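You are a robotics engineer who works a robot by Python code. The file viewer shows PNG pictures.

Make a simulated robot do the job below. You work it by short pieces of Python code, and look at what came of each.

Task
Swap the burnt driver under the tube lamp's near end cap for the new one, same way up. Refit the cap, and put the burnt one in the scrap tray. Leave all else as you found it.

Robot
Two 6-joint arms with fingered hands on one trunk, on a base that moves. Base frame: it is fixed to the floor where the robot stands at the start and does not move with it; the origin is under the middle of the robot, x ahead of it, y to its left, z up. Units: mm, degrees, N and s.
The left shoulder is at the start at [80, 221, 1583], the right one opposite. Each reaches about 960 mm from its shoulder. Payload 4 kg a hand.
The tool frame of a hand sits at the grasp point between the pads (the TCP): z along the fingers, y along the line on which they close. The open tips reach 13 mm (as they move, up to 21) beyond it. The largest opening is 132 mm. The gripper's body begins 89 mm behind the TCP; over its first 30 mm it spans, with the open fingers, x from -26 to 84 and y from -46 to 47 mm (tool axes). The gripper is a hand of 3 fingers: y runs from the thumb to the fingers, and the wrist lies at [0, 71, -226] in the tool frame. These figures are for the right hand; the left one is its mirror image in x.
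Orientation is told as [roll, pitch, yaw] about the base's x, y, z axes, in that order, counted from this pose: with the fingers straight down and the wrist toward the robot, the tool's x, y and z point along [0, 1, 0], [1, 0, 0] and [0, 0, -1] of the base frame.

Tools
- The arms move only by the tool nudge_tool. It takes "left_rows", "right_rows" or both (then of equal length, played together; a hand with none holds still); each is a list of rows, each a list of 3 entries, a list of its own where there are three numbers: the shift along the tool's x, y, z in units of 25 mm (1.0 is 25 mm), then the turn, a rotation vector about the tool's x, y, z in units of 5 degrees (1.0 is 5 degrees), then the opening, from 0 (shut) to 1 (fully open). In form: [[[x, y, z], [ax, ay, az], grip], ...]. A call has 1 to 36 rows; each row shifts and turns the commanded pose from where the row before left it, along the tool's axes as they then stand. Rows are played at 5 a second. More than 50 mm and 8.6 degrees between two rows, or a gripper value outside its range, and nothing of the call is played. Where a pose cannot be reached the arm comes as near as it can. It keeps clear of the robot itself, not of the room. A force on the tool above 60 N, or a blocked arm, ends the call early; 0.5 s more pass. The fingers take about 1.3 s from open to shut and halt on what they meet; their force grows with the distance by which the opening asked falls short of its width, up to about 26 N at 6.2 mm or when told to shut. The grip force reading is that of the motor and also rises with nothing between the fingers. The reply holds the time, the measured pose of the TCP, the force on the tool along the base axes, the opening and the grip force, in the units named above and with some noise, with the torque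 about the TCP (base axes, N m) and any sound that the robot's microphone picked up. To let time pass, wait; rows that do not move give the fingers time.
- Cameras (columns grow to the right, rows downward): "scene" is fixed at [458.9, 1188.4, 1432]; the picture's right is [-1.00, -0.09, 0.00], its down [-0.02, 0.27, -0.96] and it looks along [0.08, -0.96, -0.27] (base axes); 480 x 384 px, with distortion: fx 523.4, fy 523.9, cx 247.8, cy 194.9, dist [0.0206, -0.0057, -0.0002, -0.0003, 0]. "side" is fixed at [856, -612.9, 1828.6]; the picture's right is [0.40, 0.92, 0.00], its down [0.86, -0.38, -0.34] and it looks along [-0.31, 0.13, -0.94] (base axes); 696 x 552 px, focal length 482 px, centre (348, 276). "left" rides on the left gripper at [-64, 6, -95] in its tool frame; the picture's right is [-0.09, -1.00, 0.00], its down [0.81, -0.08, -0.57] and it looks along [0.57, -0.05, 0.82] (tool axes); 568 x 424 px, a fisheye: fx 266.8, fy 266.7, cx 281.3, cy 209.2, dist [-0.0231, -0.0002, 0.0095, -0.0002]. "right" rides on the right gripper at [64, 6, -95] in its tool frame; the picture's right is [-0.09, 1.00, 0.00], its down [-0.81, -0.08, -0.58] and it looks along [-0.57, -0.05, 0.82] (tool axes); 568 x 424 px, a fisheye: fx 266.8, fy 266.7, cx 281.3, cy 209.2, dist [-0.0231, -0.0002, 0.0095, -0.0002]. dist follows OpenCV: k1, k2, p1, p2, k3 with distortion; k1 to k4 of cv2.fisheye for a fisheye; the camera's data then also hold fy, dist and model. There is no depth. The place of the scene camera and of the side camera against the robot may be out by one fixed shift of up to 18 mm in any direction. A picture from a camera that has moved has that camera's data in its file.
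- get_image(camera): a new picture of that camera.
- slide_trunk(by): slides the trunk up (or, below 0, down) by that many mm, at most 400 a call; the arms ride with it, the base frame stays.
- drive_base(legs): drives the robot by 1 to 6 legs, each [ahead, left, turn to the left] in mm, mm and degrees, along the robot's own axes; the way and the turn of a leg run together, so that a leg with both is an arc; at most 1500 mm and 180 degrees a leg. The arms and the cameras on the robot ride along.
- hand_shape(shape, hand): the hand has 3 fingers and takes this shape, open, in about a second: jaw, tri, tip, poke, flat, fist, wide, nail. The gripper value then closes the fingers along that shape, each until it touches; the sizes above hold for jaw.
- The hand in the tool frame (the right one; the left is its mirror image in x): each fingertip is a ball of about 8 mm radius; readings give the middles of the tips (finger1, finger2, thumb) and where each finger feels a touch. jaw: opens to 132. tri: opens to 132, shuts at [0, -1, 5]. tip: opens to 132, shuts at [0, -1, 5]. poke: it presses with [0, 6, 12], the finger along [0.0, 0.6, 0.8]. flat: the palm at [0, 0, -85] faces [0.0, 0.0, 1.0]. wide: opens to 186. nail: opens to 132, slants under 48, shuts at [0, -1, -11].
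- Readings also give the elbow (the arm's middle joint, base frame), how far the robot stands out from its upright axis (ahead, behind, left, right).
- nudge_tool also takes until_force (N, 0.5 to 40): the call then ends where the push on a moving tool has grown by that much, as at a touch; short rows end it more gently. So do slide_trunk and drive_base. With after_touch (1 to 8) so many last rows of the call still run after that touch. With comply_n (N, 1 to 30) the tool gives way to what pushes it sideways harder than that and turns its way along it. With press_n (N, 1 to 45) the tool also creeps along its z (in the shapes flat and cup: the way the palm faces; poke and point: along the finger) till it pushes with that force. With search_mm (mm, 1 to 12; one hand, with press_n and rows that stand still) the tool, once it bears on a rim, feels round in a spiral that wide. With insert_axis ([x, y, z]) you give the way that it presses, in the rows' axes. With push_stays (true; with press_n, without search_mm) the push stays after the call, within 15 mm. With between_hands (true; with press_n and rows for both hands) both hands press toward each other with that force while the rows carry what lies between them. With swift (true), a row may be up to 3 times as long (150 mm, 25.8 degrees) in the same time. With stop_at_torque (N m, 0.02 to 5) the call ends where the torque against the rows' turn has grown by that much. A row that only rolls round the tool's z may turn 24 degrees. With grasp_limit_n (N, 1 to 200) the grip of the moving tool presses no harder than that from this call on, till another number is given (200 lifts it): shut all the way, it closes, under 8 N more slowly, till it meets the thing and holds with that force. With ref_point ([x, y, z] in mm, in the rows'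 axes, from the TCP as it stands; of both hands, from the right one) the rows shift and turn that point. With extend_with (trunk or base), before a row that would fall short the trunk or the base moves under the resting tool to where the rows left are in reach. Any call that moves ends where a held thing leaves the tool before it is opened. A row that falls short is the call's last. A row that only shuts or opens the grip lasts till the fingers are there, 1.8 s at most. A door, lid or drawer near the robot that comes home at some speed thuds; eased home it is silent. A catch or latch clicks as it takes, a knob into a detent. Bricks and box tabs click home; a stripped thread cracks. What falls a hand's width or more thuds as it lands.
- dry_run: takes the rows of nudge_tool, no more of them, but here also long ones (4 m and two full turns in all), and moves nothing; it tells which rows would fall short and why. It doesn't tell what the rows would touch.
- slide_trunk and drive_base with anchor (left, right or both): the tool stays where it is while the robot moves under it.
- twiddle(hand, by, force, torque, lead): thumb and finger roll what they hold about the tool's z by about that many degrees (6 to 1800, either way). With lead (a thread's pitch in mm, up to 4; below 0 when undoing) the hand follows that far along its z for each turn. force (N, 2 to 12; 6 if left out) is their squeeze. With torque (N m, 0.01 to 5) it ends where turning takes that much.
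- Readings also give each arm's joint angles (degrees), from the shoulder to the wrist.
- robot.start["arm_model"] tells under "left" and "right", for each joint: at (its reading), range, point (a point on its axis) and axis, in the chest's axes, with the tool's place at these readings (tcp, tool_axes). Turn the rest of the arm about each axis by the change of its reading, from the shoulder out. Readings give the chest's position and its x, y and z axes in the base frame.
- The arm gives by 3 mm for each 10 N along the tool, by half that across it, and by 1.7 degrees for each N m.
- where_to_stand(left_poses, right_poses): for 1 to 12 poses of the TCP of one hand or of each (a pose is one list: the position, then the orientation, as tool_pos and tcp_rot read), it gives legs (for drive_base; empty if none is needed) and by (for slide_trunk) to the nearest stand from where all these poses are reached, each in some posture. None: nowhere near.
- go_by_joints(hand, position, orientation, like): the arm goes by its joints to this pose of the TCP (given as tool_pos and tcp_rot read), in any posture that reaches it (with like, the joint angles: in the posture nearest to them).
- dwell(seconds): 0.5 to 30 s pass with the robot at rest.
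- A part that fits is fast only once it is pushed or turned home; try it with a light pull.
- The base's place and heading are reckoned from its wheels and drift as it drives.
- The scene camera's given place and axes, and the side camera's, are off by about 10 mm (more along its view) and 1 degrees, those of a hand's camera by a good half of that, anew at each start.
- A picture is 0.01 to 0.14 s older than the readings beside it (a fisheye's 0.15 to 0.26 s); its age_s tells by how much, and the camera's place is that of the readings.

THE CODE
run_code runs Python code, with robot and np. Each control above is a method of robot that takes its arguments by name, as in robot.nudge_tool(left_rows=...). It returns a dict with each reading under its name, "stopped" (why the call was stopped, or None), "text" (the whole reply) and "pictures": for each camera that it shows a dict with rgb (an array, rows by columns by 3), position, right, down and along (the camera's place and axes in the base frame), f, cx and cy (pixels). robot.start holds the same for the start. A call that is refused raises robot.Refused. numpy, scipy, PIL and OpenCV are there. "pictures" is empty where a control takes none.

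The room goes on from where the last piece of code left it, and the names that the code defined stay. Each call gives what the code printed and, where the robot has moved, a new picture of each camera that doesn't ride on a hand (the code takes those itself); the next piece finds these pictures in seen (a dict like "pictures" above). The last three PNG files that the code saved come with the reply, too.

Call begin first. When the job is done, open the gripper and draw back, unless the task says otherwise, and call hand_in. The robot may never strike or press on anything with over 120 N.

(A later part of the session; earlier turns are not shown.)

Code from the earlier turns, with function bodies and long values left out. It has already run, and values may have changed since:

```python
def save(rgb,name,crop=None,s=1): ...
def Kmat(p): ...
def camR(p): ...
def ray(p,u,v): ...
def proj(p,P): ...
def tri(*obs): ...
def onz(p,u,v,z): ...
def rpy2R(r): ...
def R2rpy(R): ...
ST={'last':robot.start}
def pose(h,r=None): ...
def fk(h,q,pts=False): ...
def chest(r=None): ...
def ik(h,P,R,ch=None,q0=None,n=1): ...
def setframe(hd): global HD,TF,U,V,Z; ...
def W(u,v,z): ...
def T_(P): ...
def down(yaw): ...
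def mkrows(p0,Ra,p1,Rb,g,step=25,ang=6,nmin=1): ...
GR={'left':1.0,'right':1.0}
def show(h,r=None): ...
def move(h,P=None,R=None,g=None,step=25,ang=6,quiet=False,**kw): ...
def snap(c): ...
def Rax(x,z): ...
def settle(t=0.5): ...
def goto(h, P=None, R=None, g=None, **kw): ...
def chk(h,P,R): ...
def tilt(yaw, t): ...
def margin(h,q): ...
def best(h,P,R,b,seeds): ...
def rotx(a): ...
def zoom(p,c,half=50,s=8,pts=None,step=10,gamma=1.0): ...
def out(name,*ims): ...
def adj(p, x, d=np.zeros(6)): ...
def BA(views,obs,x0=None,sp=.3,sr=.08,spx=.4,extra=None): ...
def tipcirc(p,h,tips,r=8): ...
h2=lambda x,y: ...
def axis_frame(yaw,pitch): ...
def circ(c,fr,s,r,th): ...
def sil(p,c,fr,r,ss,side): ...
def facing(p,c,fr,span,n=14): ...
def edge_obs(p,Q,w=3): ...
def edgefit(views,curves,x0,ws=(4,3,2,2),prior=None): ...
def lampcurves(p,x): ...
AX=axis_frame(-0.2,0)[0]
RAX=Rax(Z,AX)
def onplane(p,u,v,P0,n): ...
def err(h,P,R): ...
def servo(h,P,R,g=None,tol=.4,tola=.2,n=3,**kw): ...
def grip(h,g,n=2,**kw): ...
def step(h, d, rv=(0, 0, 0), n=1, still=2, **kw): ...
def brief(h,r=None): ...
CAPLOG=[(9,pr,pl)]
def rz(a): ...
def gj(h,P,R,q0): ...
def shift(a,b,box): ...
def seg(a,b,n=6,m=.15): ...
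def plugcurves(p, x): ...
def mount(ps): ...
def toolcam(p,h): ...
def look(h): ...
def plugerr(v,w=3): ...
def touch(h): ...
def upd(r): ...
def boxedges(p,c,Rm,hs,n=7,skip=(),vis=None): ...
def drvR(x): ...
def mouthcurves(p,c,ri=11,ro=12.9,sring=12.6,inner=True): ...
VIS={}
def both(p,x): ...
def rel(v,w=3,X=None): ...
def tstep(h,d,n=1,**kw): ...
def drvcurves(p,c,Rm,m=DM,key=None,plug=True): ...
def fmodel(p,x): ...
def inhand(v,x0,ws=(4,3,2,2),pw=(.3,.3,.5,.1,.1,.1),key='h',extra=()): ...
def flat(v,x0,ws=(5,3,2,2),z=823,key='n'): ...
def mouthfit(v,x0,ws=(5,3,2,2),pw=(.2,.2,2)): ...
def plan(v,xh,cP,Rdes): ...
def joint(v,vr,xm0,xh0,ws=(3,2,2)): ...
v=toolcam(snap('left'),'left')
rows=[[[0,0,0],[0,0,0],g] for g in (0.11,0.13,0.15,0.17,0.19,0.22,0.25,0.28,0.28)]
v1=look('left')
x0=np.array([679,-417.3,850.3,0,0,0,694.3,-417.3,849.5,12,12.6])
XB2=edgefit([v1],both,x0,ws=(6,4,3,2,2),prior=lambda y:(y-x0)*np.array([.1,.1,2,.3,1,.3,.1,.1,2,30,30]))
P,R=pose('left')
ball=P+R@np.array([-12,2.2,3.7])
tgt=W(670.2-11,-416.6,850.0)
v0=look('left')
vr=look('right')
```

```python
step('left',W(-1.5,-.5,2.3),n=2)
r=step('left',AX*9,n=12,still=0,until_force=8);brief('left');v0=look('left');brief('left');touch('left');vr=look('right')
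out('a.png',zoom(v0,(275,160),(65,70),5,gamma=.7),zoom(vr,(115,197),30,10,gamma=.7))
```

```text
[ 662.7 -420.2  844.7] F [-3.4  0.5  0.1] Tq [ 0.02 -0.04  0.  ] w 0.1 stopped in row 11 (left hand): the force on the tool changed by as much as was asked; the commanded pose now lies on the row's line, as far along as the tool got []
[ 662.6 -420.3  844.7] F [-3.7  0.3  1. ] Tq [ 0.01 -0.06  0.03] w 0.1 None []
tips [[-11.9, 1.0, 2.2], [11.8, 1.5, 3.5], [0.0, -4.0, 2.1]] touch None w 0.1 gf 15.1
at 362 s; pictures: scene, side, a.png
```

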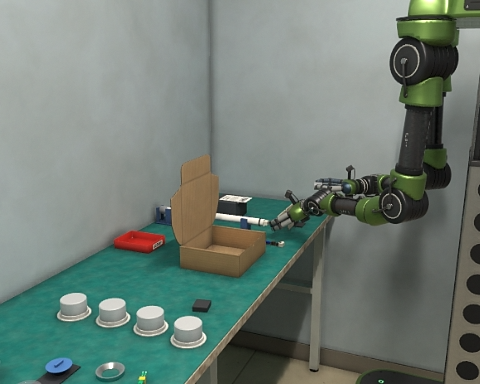

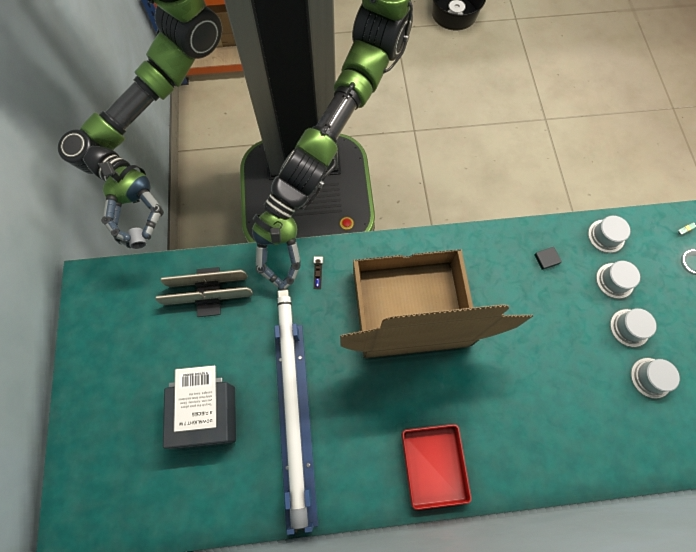

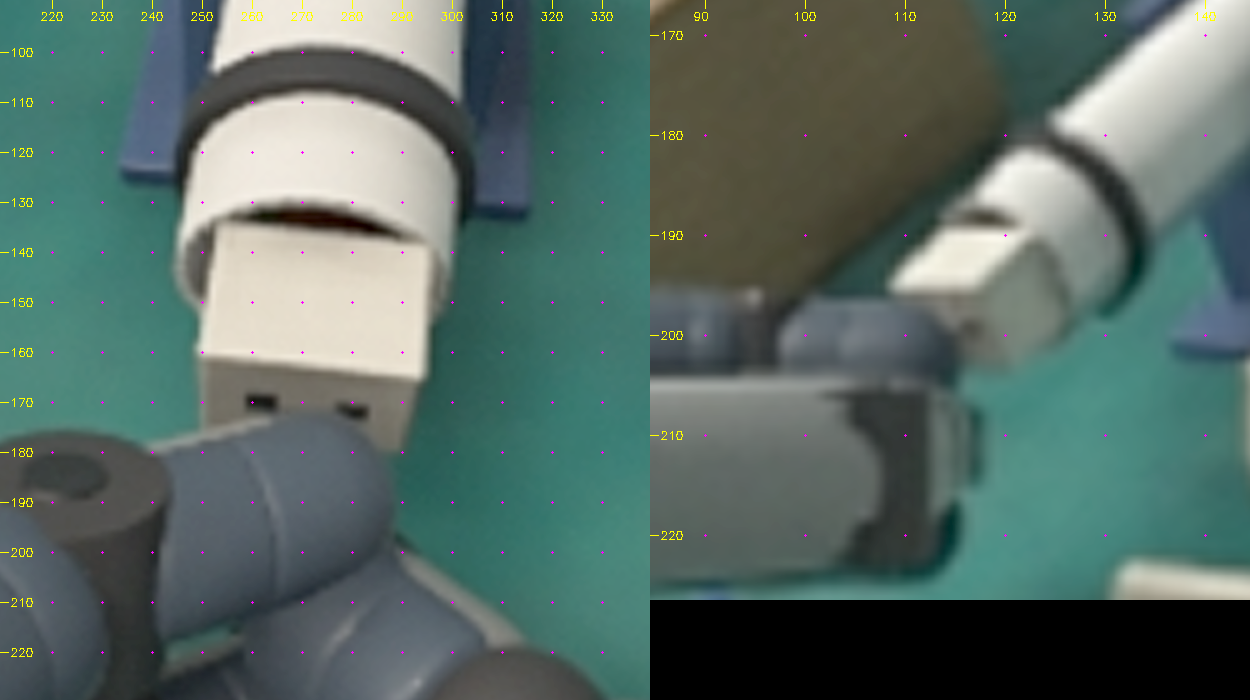

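```python
for i in range(4):
    step('left',AX*1.3,still=3);F=brief('left')
    if -F[0]>13: break
settle(1);brief('left');v0=look('left')
step('left',-AX*12,n=6);step('left',-AX*22+Z*6,n=4);v1=look('left');vr=look('right')
VIS.clear()
x0=np.array([686.8,-416.6,850.5,0,0,0,694.1,-416.3,849.5,12,12.6])
XB2=edgefit([v1],both,x0,ws=(4,3,2,2),prior=lambda y:np.r_[(y-x0)*np.array([.1,.1,0,.3,1,.3,.1,.1,2,30,30]),(y[2]-y[8]-1)*10])
print('plug centre - mouth',XB2[:3]-XB2[6:9])
out('a.png',zoom(v0,(275,160),(55,55),4,gamma=.7),zoom(v1,proj(v1,W(*XB2[:3])),(40,40),6,np.vstack([proj(v1,C) for C in both(v1,XB2)]),gamma=.7),zoom(vr,(115,197),25,10,gamma=.7))
```

```text
[ 662.8 -419.9  844.8] F [-5.3  0.1  0.2] Tq [-0.03 -0.05  0.05] w 0.1 None []
[ 662.9 -420.1  844.8] F [-6.7  0.8  0.2] Tq [-0.   -0.02  0.01] w 0.1 None []
[ 663.9 -419.6  844.4] F [-9.4  0.9 -0.1] Tq [-0.   -0.05 -0.03] w 0.1 None []
[ 663.9 -419.6  844.3] F [-11.5   2.    0.2] Tq [-0.   -0.05  0.01] w 0.1 None []
[ 663.9 -419.6  844.3] F [-11.4   2.1   0.3] Tq [ 0.02 -0.09  0.01] w 0.1 None []
n 122 med 0.14 x [ 686.61 -417.47  851.26   -1.01    1.32    0.11  693.39 -417.11  850.26   12.     12.6 ]
plug centre - mouth [-6.78 -0.36  1.  ]
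at 371 s; pictures: scene, side, a.png
```

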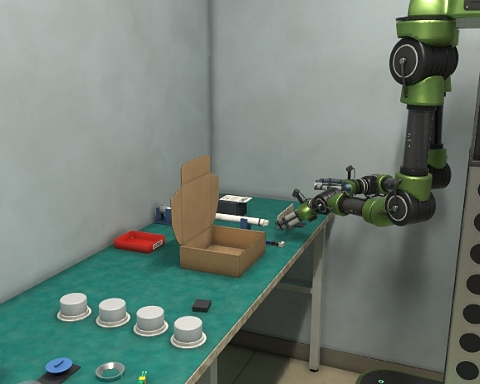

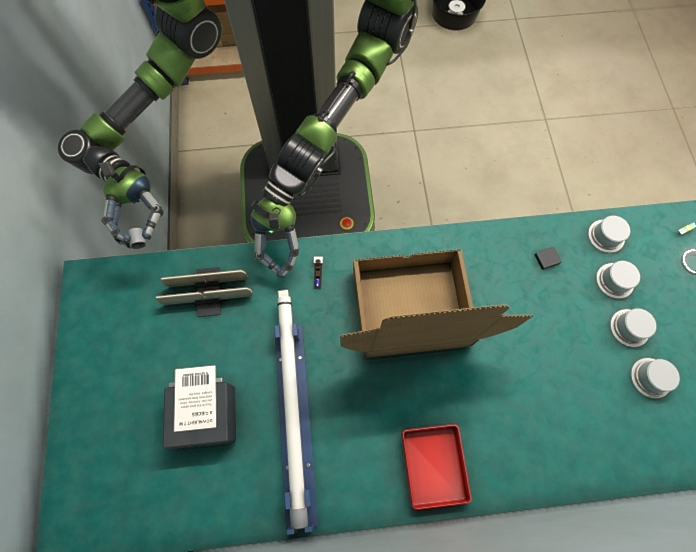

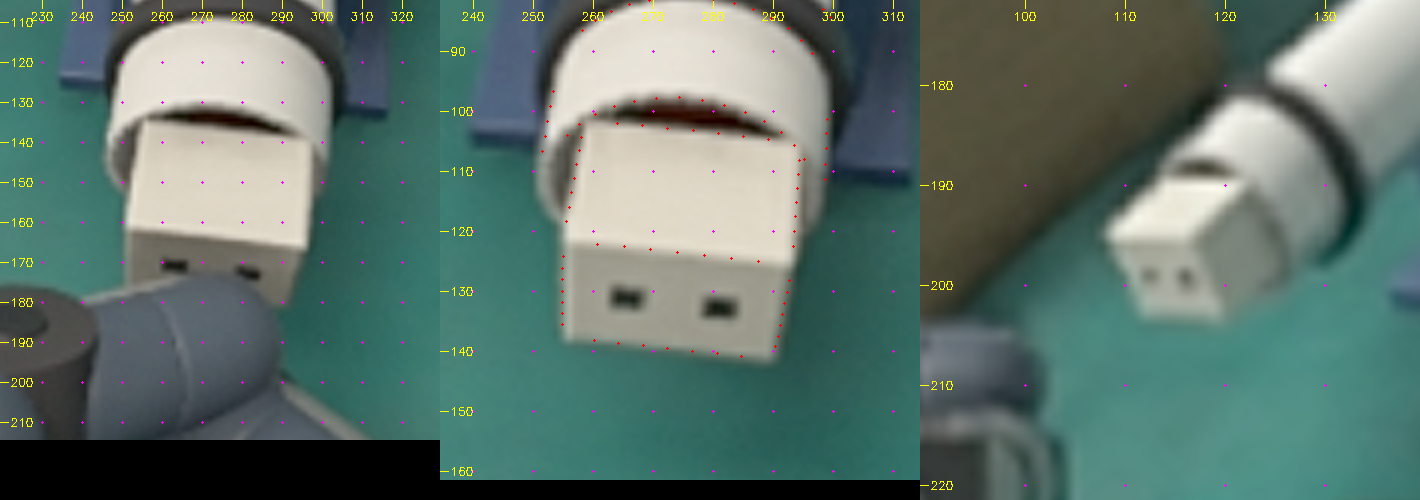

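```python
MOUTH=W(694.0,-417.1,849.6)
step('left',-AX*15+Z*45,n=4)
grip('left',1.0,2)
goto('left',W(620,-330,935),tilt(100,30))
for yw,t in((150,-30),(160,-30),(140,-30)):
    q,e=ik('left',W(670,-280,925),tilt(yw,t));print(yw,t,q.round(0),round(e,1))
P,R=W(660,-275,930),tilt(150,-25)
if chk('left',P,R): goto('left',P,R)
vl=look('left');save(vl['rgb'],'a.png',None,2)
```

```text
left t 376.1 uvz [ 619.78 -329.94  932.9 ] rpy [-29.5  -0.2  82.3] F(uvz) [-0.03  0.41  0.3 ] Tq [-0.    0.01 -0.04] w 131.7 gf 0.1 q [-22.8  -5.1   0.  115.6  20.3 -66.6 112.6] STOP: None
150 -30 [  0.  16.   0.  89.  41. -79. 163.] 0.0
160 -30 [  0.  12.   0.  93.  36. -73. 172.] 0.6
140 -30 [  0.  19.   0.  83.  45. -84. 155.] 0.0
left t 380.0 uvz [ 661.52 -276.    930.7 ] rpy [ 25.1   0.3 132.5] F(uvz) [0.42 0.66 0.3 ] Tq [ 0.   -0.01 -0.01] w 131.7 gf 0.0 q [ -0.5  12.8   0.   95.3  37.1 -79.3 163.7] STOP: None
at 380 s; pictures: scene, side, a.png
```

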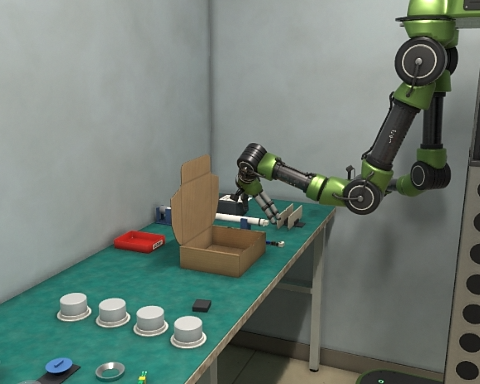

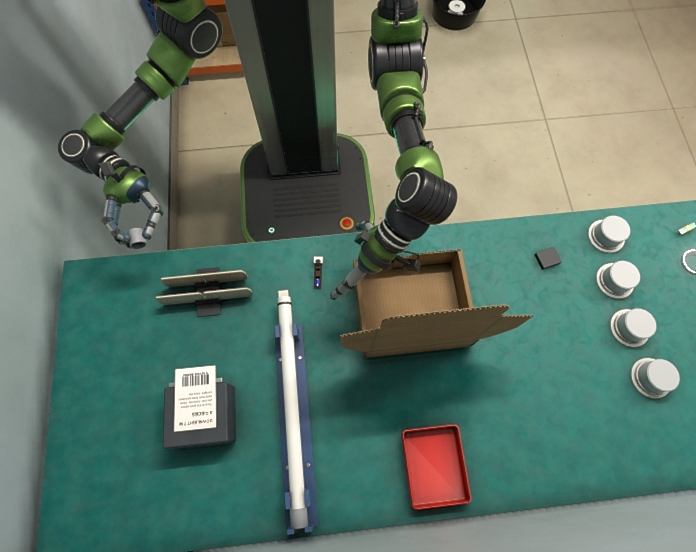

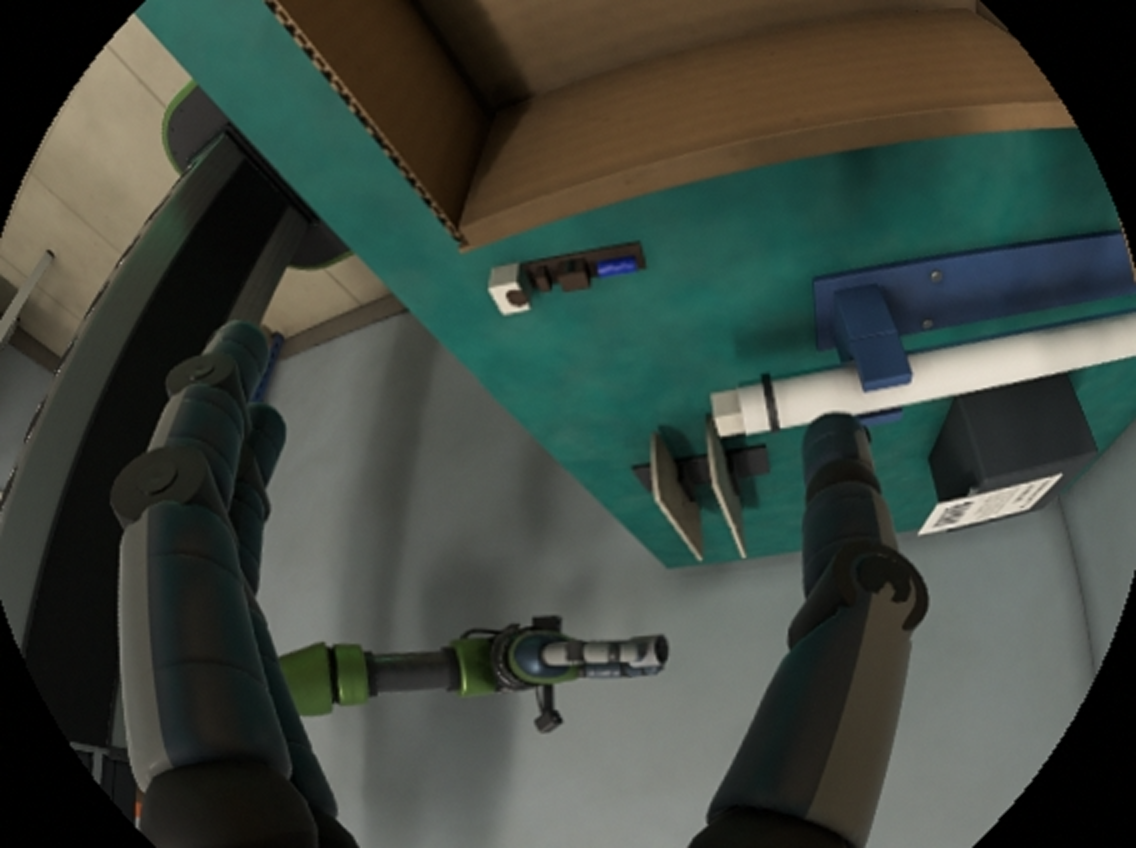

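```python
for P in (W(600,-440,925),W(630,-416,885),W(640,-416,852)):
    if chk('right',P,RAX): goto('right',P,RAX,step=15,ang=4)
    else: break
touch('right')
vr=look('right');vl=look('left')
out('a.png',zoom(vr,(287,170),(60,80),5,gamma=.9),zoom(vl,(345,210),(55,40),7,gamma=.8))
old=toolcam(CAPLOG[-1][1],'right');out('b.png',zoom(old,(287,170),(60,80),5,gamma=.9))
```

```text
right hand would fall short: row 3, 4, 5, 6 (row 3: the arm would meet the robot's body; short by 16.0 mm and 1.0 degrees; another posture of the arm reaches the last pose; with extend_with the robot looks for a place from which the rows are in reach)
right fingertips at the last pose, as now bent (base frame): [[439.0, -616.0, 936.0], [438.0, -620.0, 912.0], [448.0, -582.0, 924.0]]
tips [[11.9, 15.4, 4.9], [-11.9, 19.5, 5.2], [0.0, -20.3, 3.2]] touch [[7.8, 10.8, 4.0], [-10.1, 13.5, 5.0], [-1.0, -14.1, 2.6]] w 22.9 gf 17.7
at 382 s; pictures: scene, side, a.png, b.png
```

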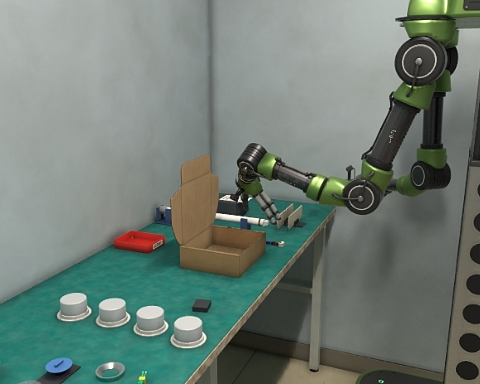

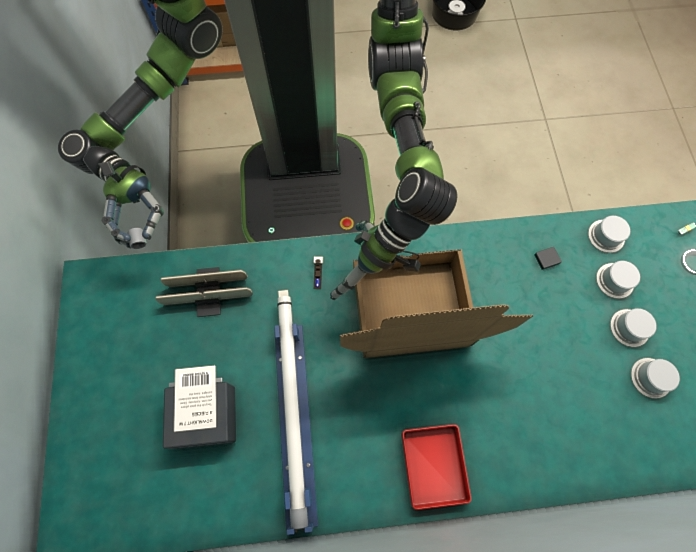

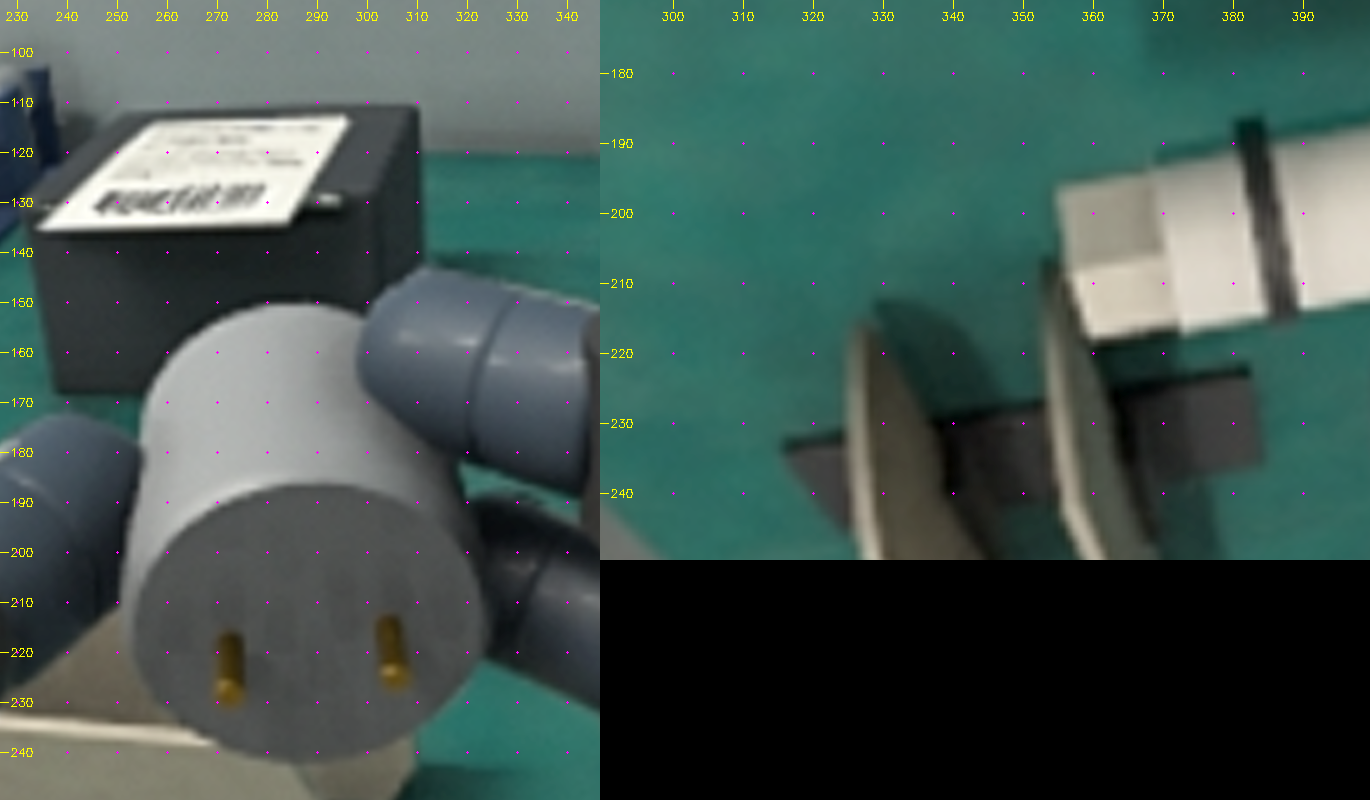

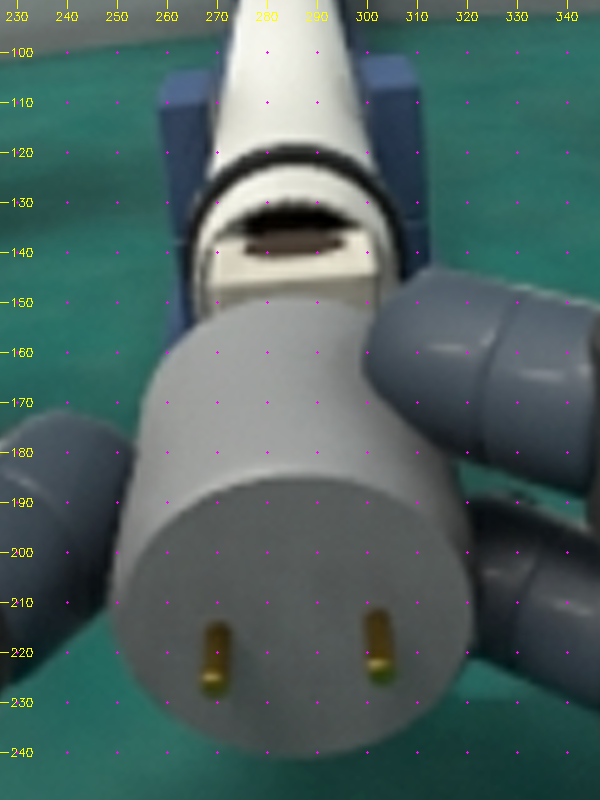

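```python
for P,R in ((W(640,-655,930),rz(18)@RAX),(W(630,-416,922),RAX),(W(632,-416,885),RAX),(W(640,-416,852),RAX)):
    if chk('right',P,R): goto('right',P,R,step=15,ang=4)
    else: break
touch('right')
vr=look('right');vl=look('left')
out('a.png',zoom(vr,(287,170),(60,80),5,gamma=.9),zoom(vl,(345,210),(55,40),7,gamma=.8))
```

```text
right t 383.8 uvz [ 640.09 -654.6   928.7 ] rpy [ 90.2   0.2 -90.1] F(uvz) [-0.1  -0.66  0.6 ] Tq [0.01 0.   0.01] w 22.9 gf 18.5 q [ 36.4  -3.6   0.   80.2  89.  -95.3 -13.5] STOP: None
right t 388.1 uvz [ 627.24 -414.65  921.3 ] rpy [  89.8    0.  -107.4] F(uvz) [ 0.24 -0.76  0.2 ] Tq [-0.01 -0.   -0.02] w 22.8 gf 18.1 q [-24.3 -17.4   0.   91.6 130.9 -23.4 -43.4] STOP: None
right t 389.8 uvz [ 632.97 -416.19  886.2 ] rpy [  89.8    0.  -107.8] F(uvz) [ 0.12 -0.38 -0.1 ] Tq [-0.01  0.02  0.03] w 22.8 gf 18.6 q [-23.9 -14.3   0.   82.5 140.  -27.6 -53.4] STOP: None
right t 391.4 uvz [ 639.46 -416.13  851.5 ] rpy [  90.4   -0.4 -107.7] F(uvz) [-0.17 -0.47 -0.2 ] Tq [0.03 0.01 0.02] w 22.8 gf 18.6 q [-23.3 -10.2   0.   71.8 145.8 -33.3 -61. ] STOP: None
tips [[11.8, 13.8, 4.1], [-11.9, 19.5, 5.2], [0.0, -20.3, 3.2]] touch [[8.2, 11.2, 3.4], [-10.4, 15.1, 5.5], [0.0, -14.2, 3.0]] w 22.8 gf 18.6
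at 392 s; pictures: scene, side, a.png
```

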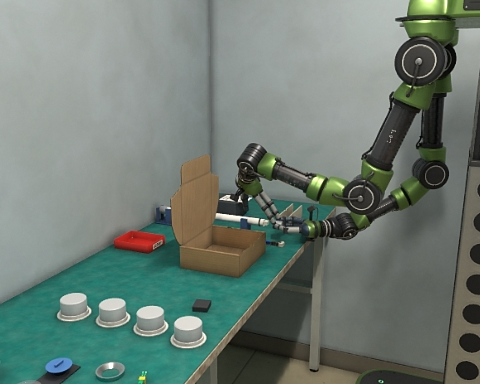

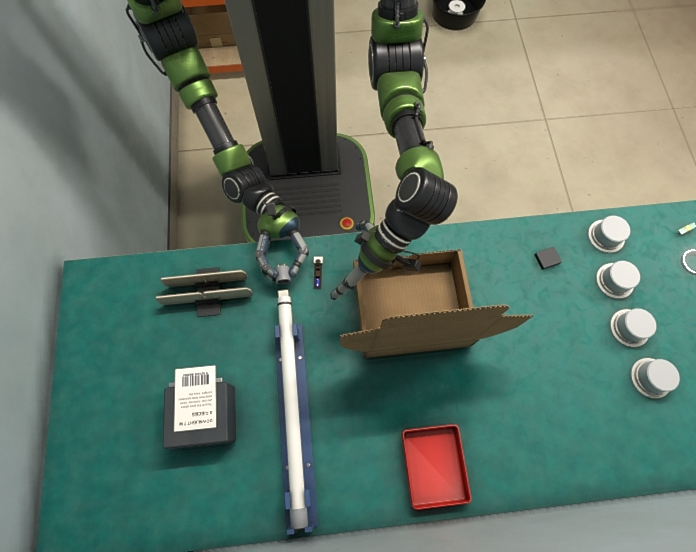

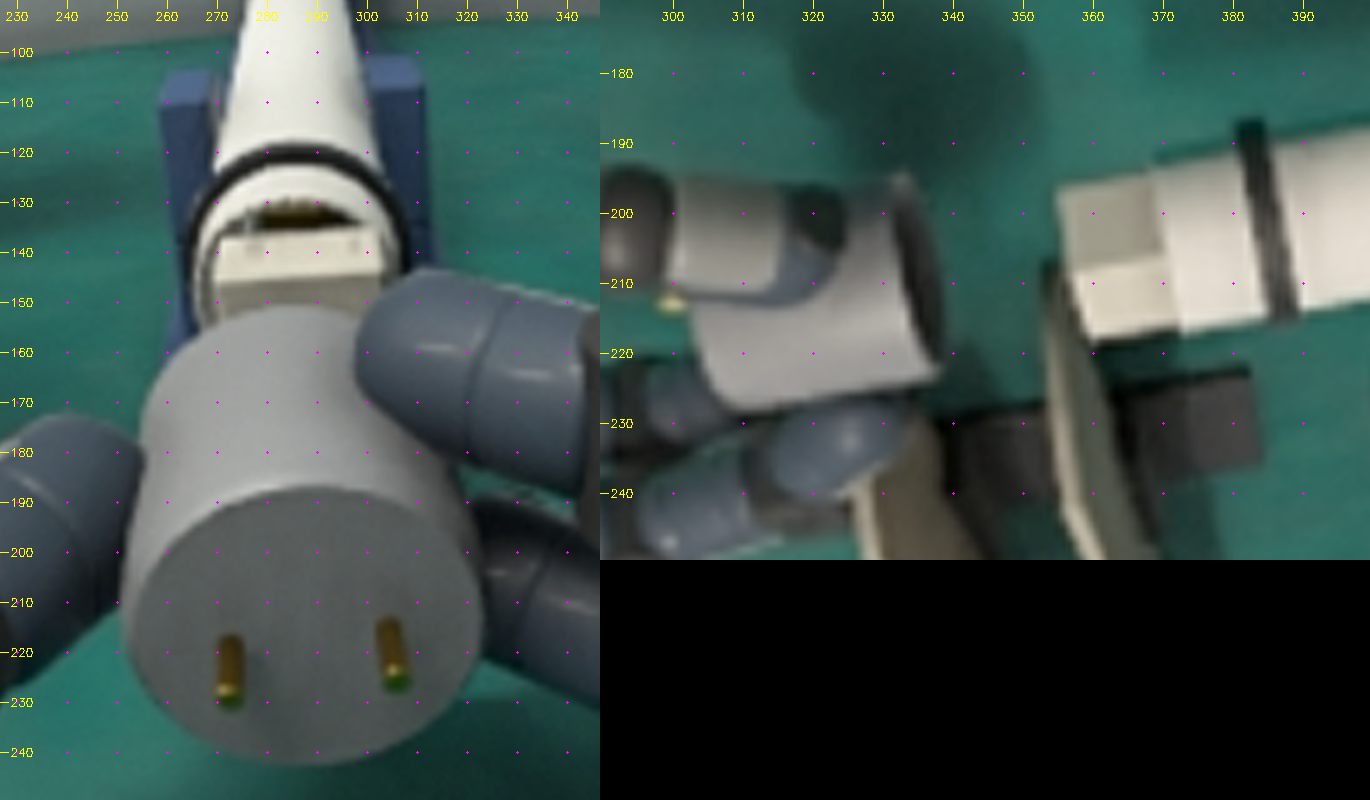

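```python
def occ_mask(p,Q,hp):
    # True where the picture is not finger-coloured (bluish) near the point
    return np.ones(len(Q),bool)
def capcurves(p,x,rc=14.45,L=31.6):
    c=W(*x[:3]);fr=axis_frame(x[3],x[4]);o=[]   # c: centre of the open end
    if p.get('side'):
        o.append(circ(c,fr,0,rc,facing(p,c,fr,65)))
        o.append(circ(c,fr,-L,rc,facing(p,c,fr,22,7)-np.radians(38)))
        o.append(sil(p,c,fr,rc,np.linspace(-28,-2,12),-1));o.append(sil(p,c,fr,rc,np.linspace(-9,-2,4),1))
    else:
        o.append(circ(c,fr,-L,rc,np.linspace(0,6.1,36)))
        o.append(circ(c,fr,0,rc,np.radians(np.linspace(-25,65,14))))
        o.append(sil(p,c,fr,rc,np.linspace(-29,-3,10),1));o.append(sil(p,c,fr,rc,np.linspace(-30,-22,4),-1))
    return o
def ringcurves(p,x):
    c=W(*x[:3]);fr=axis_frame(x[3],0)   # c: centre of the ring's front face
    o=[circ(c,fr,0,12.9 if not p.get('side') else 14.0,facing(p,c,fr,60)),circ(c,fr,4.2,14.5,facing(p,c,fr,60))]
    for sd in(1,-1): o.append(sil(p,c,fr,12.9,np.r_[np.linspace(14,38,8),np.linspace(100,250,8)] if p.get('side') else np.linspace(100,380,14),sd))
    return o
def capfit(vr,vl,xr0,xc0,img=True):
    vl=dict(vl);vl['side']=True;vr=dict(vr)
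    xr0=np.array(xr0,float);xc0=np.array(xc0,float)
    a=edgefit([vr],ringcurves,xr0,ws=(5,3,2,2),prior=lambda y:(y-xr0)*np.array([1,.3,1,.3]))
    b=edgefit([vl],ringcurves,a,ws=(5,3,2,2),prior=lambda y:(y-a)*np.array([.3,.3,.3,3]))
    vl['position']=vl['position']+W(*(a-b)[:3])
    x=edgefit([vr,vl],capcurves,xc0,ws=(4,3,2,2),prior=lambda y:(y-xc0)*.1)
    print('cap mouth - ring',x[:3]-a[:3],'yaw,pitch',x[3]-a[3],x[4],'tube yaw',a[3])
    if img: out('a.png',zoom(vr,(287,175),(55,75),5,np.vstack([proj(vr,C) for C in capcurves(vr,x)+ringcurves(vr,a)])),zoom(vl,proj(vl,W(*(a[:3]-[30,0,0]))),(55,40),7,np.vstack([proj(vl,C) for C in capcurves(vl,x)+ringcurves(vl,a)]),gamma=.8))
    return a,x
import io,contextlib
for k in (0,1,2,7):
    d,pr_,pl_=CAPLOG[k];o=toolcam(pr_,'right');P=T_(o['tcp'][0])
    s=io.StringIO()
    with contextlib.redirect_stdout(s): capfit(o,toolcam(pl_,'left'),[706.5,-411.5,850.5,-.2],[P[0]+19.5,P[1]-.5,P[2]-1.5,0,0],img=False)
    print(d,s.getvalue().strip().split('\n')[-1])
P=T_(vr['tcp'][0]);XRING,XCAP=capfit(vr,vl,[707,-417,850,-.2],[P[0]+19.5,P[1]-.5,P[2]-1.5,0,0])
```

```text
9 cap mouth - ring [-9.66  0.09  2.41] yaw,pitch 0.14311612744185664 2.995893616960136 tube yaw -0.14974823676519755
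13 cap mouth - ring [-13.29   0.74   1.78] yaw,pitch -0.0288692973394383 2.392450684574144 tube yaw -0.19087042513947763
17 cap mouth - ring [-15.82   0.85  -0.02] yaw,pitch 1.5963078623818123 1.8424297050370784 tube yaw -0.18682814070630757
50 cap mouth - ring [-50.43   0.54   2.1 ] yaw,pitch -1.4925779602813405 2.9644292638857044 tube yaw -0.16734804907667822
n 56 med 0.16 x [ 707.07 -418.11  849.74   -0.96]
n 59 med 0.22 x [ 706.66 -444.39  836.11   -0.53]
n 80 med 0.3 x [ 658.1  -416.44  848.72    1.71   -2.42]
cap mouth - ring [-48.97   1.67  -1.02] yaw,pitch 2.6658447440858124 -2.4240609342874975 tube yaw -0.958315092895149
at 392 s; pictures: a.png
```

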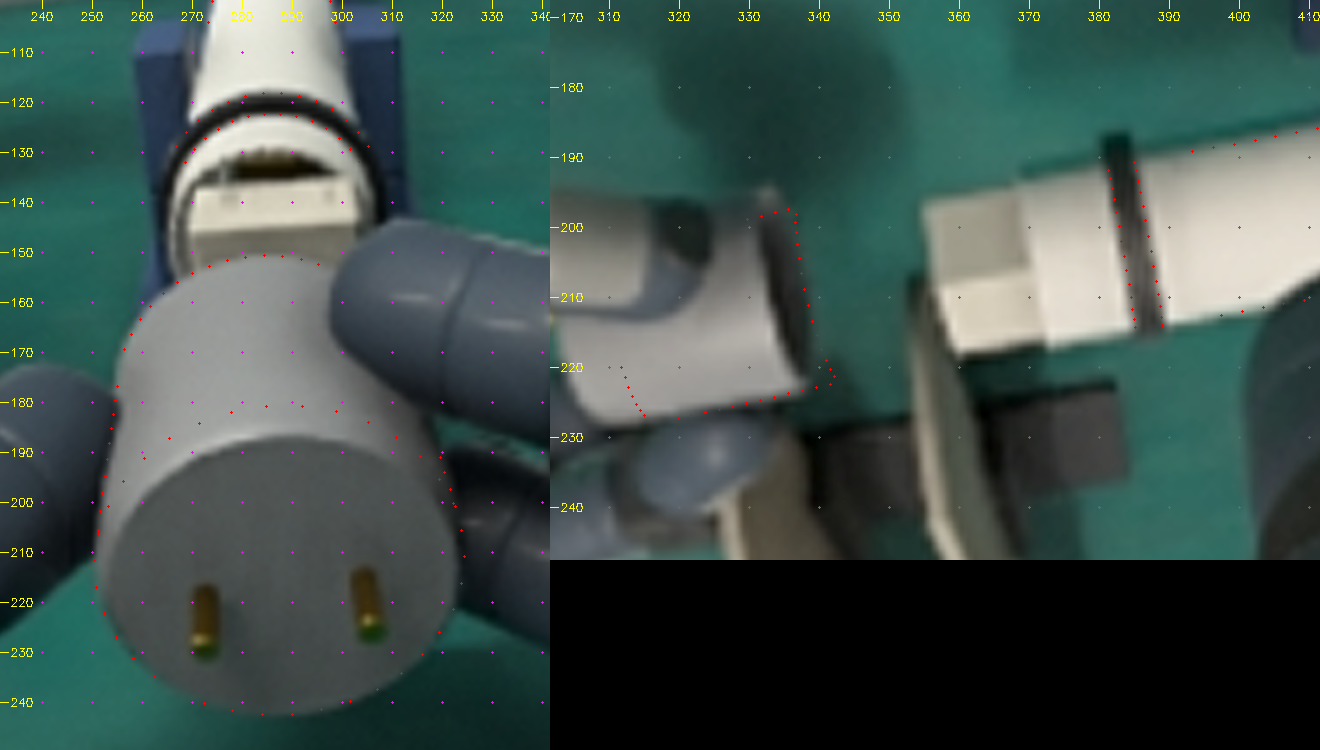

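```python
def capfit(vr,vl,xr0,xc0,img=True,ws=(4,3,2,2)):
    vl=dict(vl);vl['side']=True;vr=dict(vr)
    xr0=np.array(xr0,float);xc0=np.array(xc0,float)
    a=edgefit([vr],ringcurves,xr0,ws=(5,3,2,2),prior=lambda y:(y-xr0)*np.array([1,.3,1,.3]))
    los=T_(W(*a[:3])-vl['position']);los/=np.linalg.norm(los)
    b=edgefit([vl],ringcurves,a,ws=(5,3,2,2),prior=lambda y:np.r_[(y-a)*np.array([.3,.3,.3,.3]),[(y-a)[:3]@los*.4]*60])
    vl['position']=vl['position']+W(*(a-b)[:3])
    x=edgefit([vr],capcurves,xc0,ws=(8,5,3),prior=lambda y:(y-xc0)*np.array([.5,.1,.5,.1,.5]))
    x=edgefit([vr,vl],capcurves,x,ws=ws,prior=lambda y:(y-xc0)*.05)
    print('cap mouth - ring',x[:3]-a[:3],'yaw,pitch',round(x[3]-a[3],2),round(x[4],2),'tube yaw',round(a[3],2))
    if img: out('a.png',zoom(vr,(287,175),(55,75),5,np.vstack([proj(vr,C) for C in capcurves(vr,x)+ringcurves(vr,a)])),zoom(vl,proj(vl,W(*(a[:3]-[35,0,0]))),(55,40),7,np.vstack([proj(vl,C) for C in capcurves(vl,x)+ringcurves(vl,a)]),gamma=.8))
    return a,x
for k in (0,1,2,7):
    d,pr_,pl_=CAPLOG[k];o=toolcam(pr_,'right');P=T_(o['tcp'][0])
    s=io.StringIO()
    with contextlib.redirect_stdout(s): capfit(o,toolcam(pl_,'left'),[706.5,-411.5,850.5,-.2],[P[0]+18,P[1]-.5,P[2]-1,0,0],img=(k==0))
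    print(d,s.getvalue().strip().split('\n')[-1])
import shutil;shutil.copy('a.png','b.png')
P=T_(vr['tcp'][0]);XRING,XCAP=capfit(vr,vl,[707,-417,850,-.2],[P[0]+17,P[1]-.5,P[2]-1,2,0])
print('far end shift',shift(old,vr,(265,66,300,90)),'ring shift',shift(old,vr,(258,100,314,128)))
```

```text
9 cap mouth - ring [-8.92 -0.08  1.96] yaw,pitch -0.23 2.98 tube yaw -0.15
13 cap mouth - ring [-13.57  -0.74   3.83] yaw,pitch -2.86 5.13 tube yaw -0.19
17 cap mouth - ring [-15.93   0.98  -0.01] yaw,pitch 1.84 1.83 tube yaw -0.19
50 cap mouth - ring [-50.8    1.26   1.07] yaw,pitch -0.12 1.53 tube yaw -0.17
n 56 med 0.16 x [ 707.07 -418.11  849.74   -0.96]
n 101 med 0.0 x [ 706.62 -418.17  849.85   -0.42]
n 67 med 0.24 x [ 660.17 -416.31  848.37    1.64    2.54]
n 99 med 0.37 x [ 658.94 -416.48  848.99    1.03    2.07]
cap mouth - ring [-48.13   1.63  -0.74] yaw,pitch 1.99 2.07 tube yaw -0.96
far end shift [ 2.3  -0.39] ring shift [ 0.99 -0.34]
at 392 s; pictures: b.png, a.png
```

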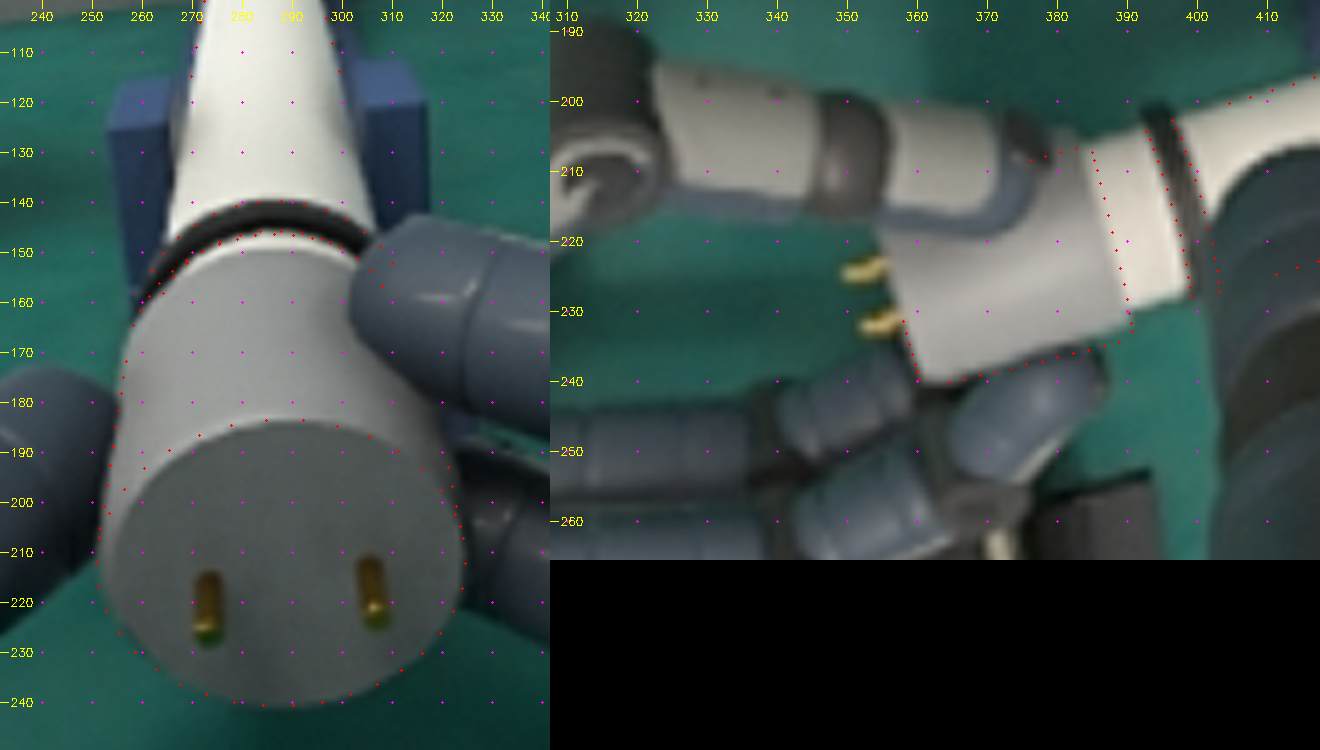

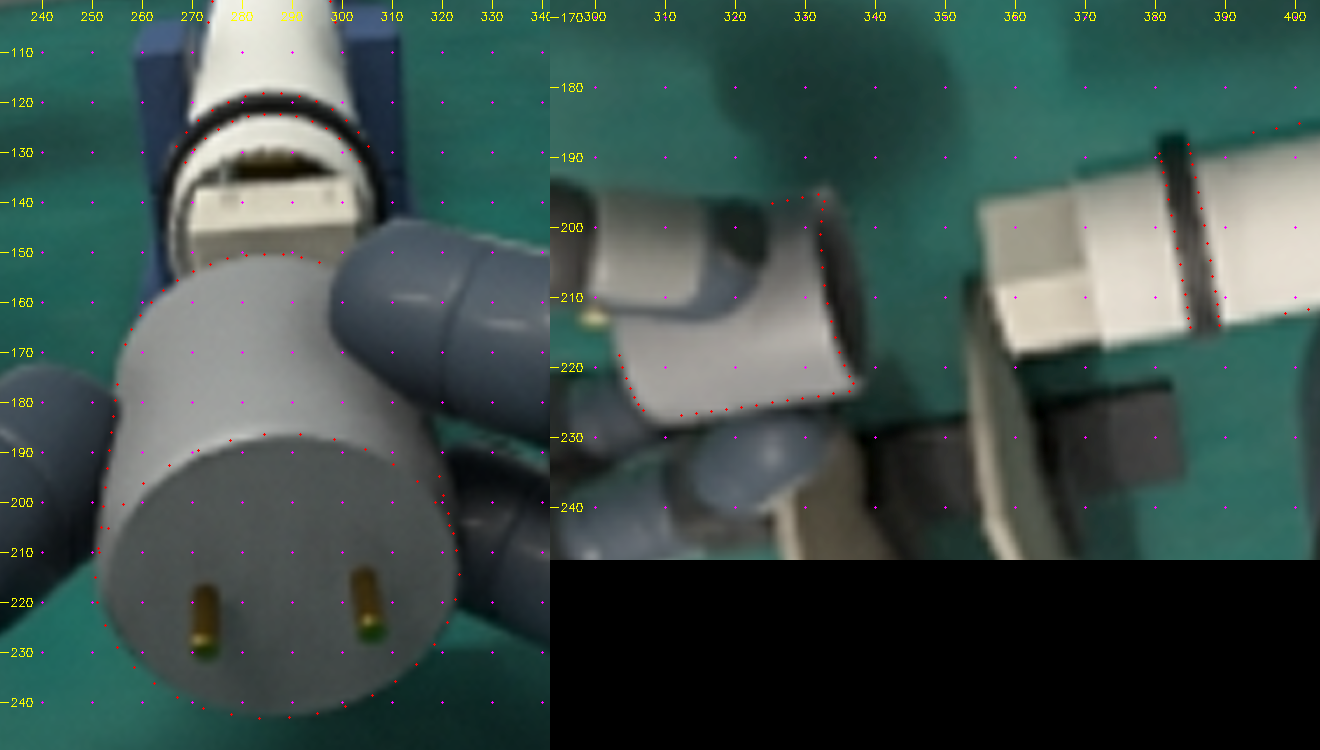

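```python
AX2=axis_frame(-.7,0)[0]
# turning by -1.6 deg about the TCP moves the mouth (19 mm ahead) 0.5 mm to the right
step('right',AX2*19+W(0,-1.0,.9),rv=(0,0,-1.6),n=6,until_force=2);brief('right')
vr=look('right');vl=look('left')
XRING,XCAP=capfit(vr,vl,XRING,XCAP+[19,-1.7,.9,-1.6,-1],ws=(2,2,1.5))
out('b.png',zoom(vr,(287,150),(40,30),8),zoom(vl,(358,208),(35,25),9,gamma=.8))
```

```text
[ 659.6 -419.6  852.1] F [ 0.3 -0.2  0. ] Tq [-0.03  0.01  0.01] w 21.7 None []
n 60 med 0.21 x [ 707.41 -420.26  849.69   -1.16]
n 105 med 0.0 x [ 706.61 -421.09  851.13   -0.48]
n 65 med 0.47 x [ 679.08 -421.11  850.56   -2.89    4.27]
n 83 med 0.41 x [ 678.71 -421.39  851.07   -3.51    4.65]
cap mouth - ring [-28.7   -1.13   1.38] yaw,pitch -2.34 4.65 tube yaw -1.16
at 395 s; pictures: scene, side, a.png, b.png
```

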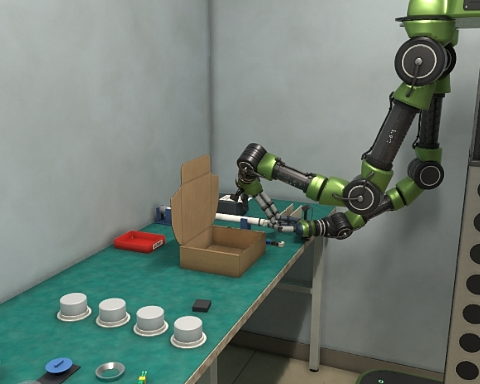

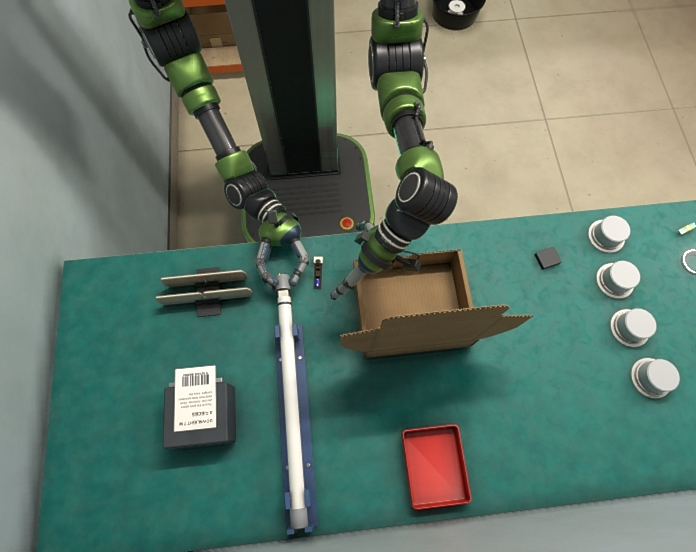

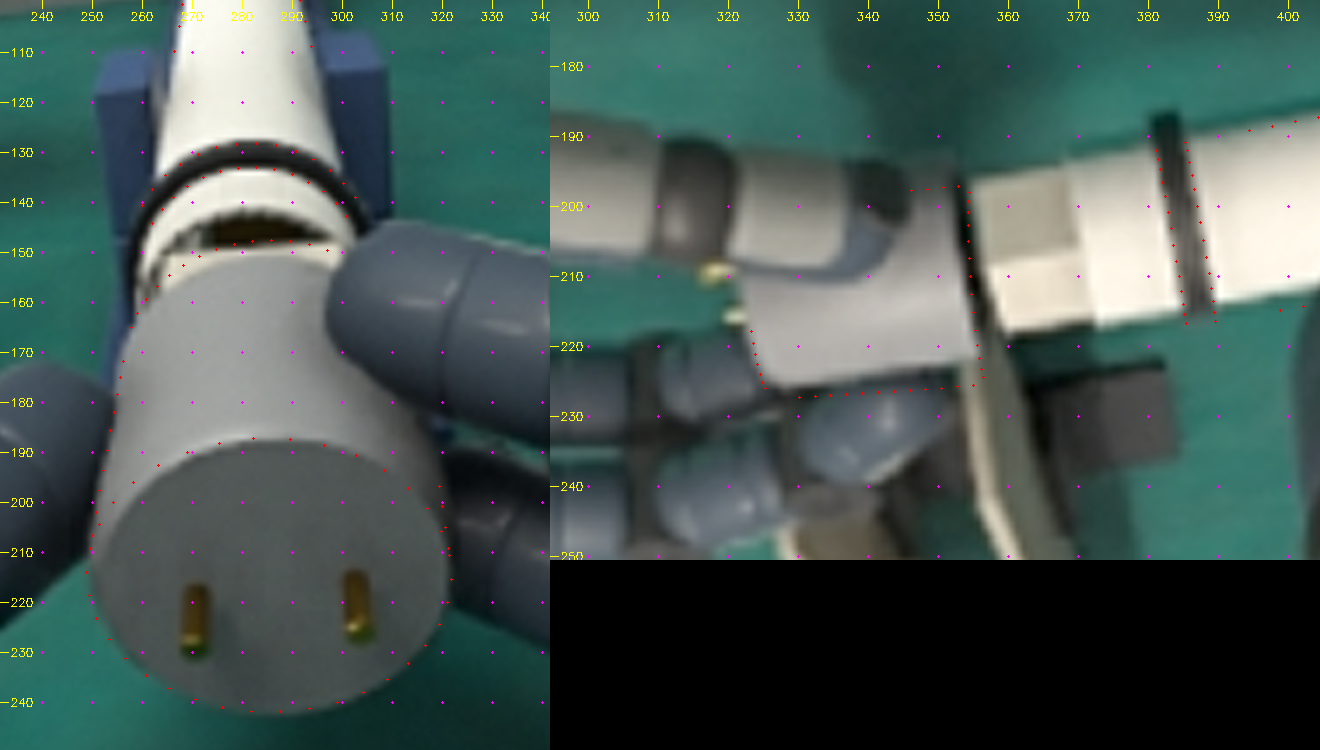

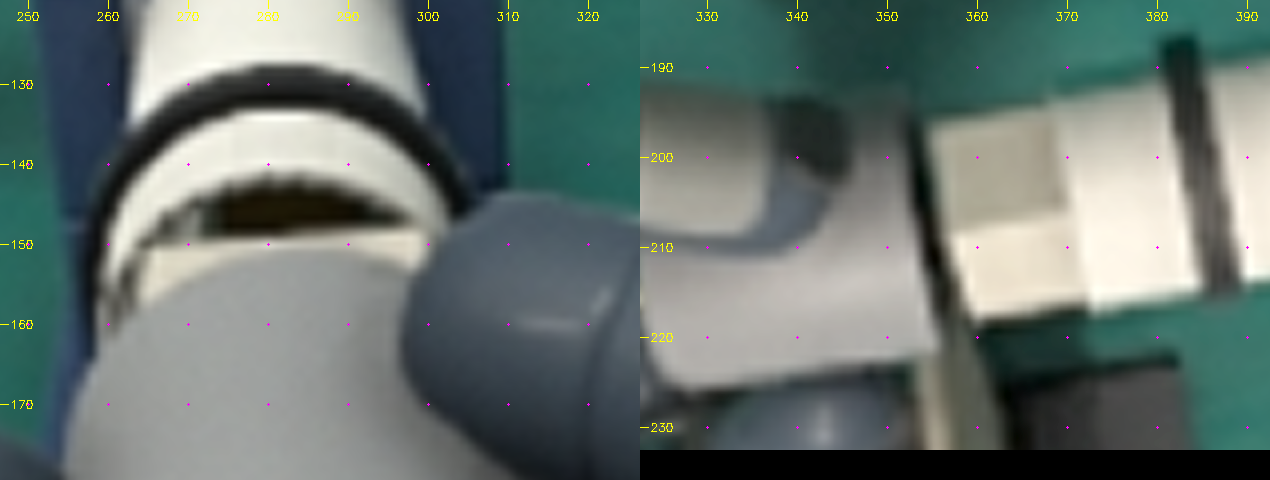

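```python
def ideal(vr,a,s,rc=14.3,L=31.6):
    fr=axis_frame(a[3],0);c=W(*a[:3])+fr[0]*s
    return [circ(c,fr,0,rc,np.radians(np.linspace(-80,80,25))),circ(c,fr,-L,rc,np.linspace(0,6.2,50))]
def ringfit(v,x0):
    x0=np.array(x0,float)
    def rc_(p,x):
        c=W(*x[:3]);fr=axis_frame(x[3],0);o=[circ(c,fr,4.2,14.5,facing(p,c,fr,45))]
        for sd in(1,-1): o.append(sil(p,c,fr,12.9,np.r_[np.linspace(22,40,5),np.linspace(100,380,14)],sd))
        return o
    return edgefit([v],rc_,x0,ws=(3,2,2),prior=lambda y:(y-x0)*np.array([1,.3,3,.3]))
o=toolcam(CAPLOG[0][1],'right');ao=ringfit(o,[706.5,-411.5,850,-.2])
an=ringfit(vr,[707.4,-420.2,850,-1]);print(T_(o['tcp'][0])-ao[:3],T_(vr['tcp'][0])-an[:3],R2rpy(o['tcp'][1])[2]-ao[3],R2rpy(vr['tcp'][1])[2]-an[3])
out('a.png',zoom(o,(287,190),(45,58),7,np.vstack([proj(o,C) for C in ideal(o,ao,-9)])),zoom(vr,(287,190),(45,58),7,np.vstack([proj(vr,C) for C in ideal(vr,an,-29.5)])))
```

```text
n 55 med 0.09 x [ 709.77 -410.85  850.02   -0.16]
n 56 med 0.17 x [ 707.62 -420.22  849.95   -1.18]
[-30.56   1.36   3.08] [-48.17   0.58   2.05] -107.43800196040998 -108.32401372065377
at 395 s; pictures: a.png
```

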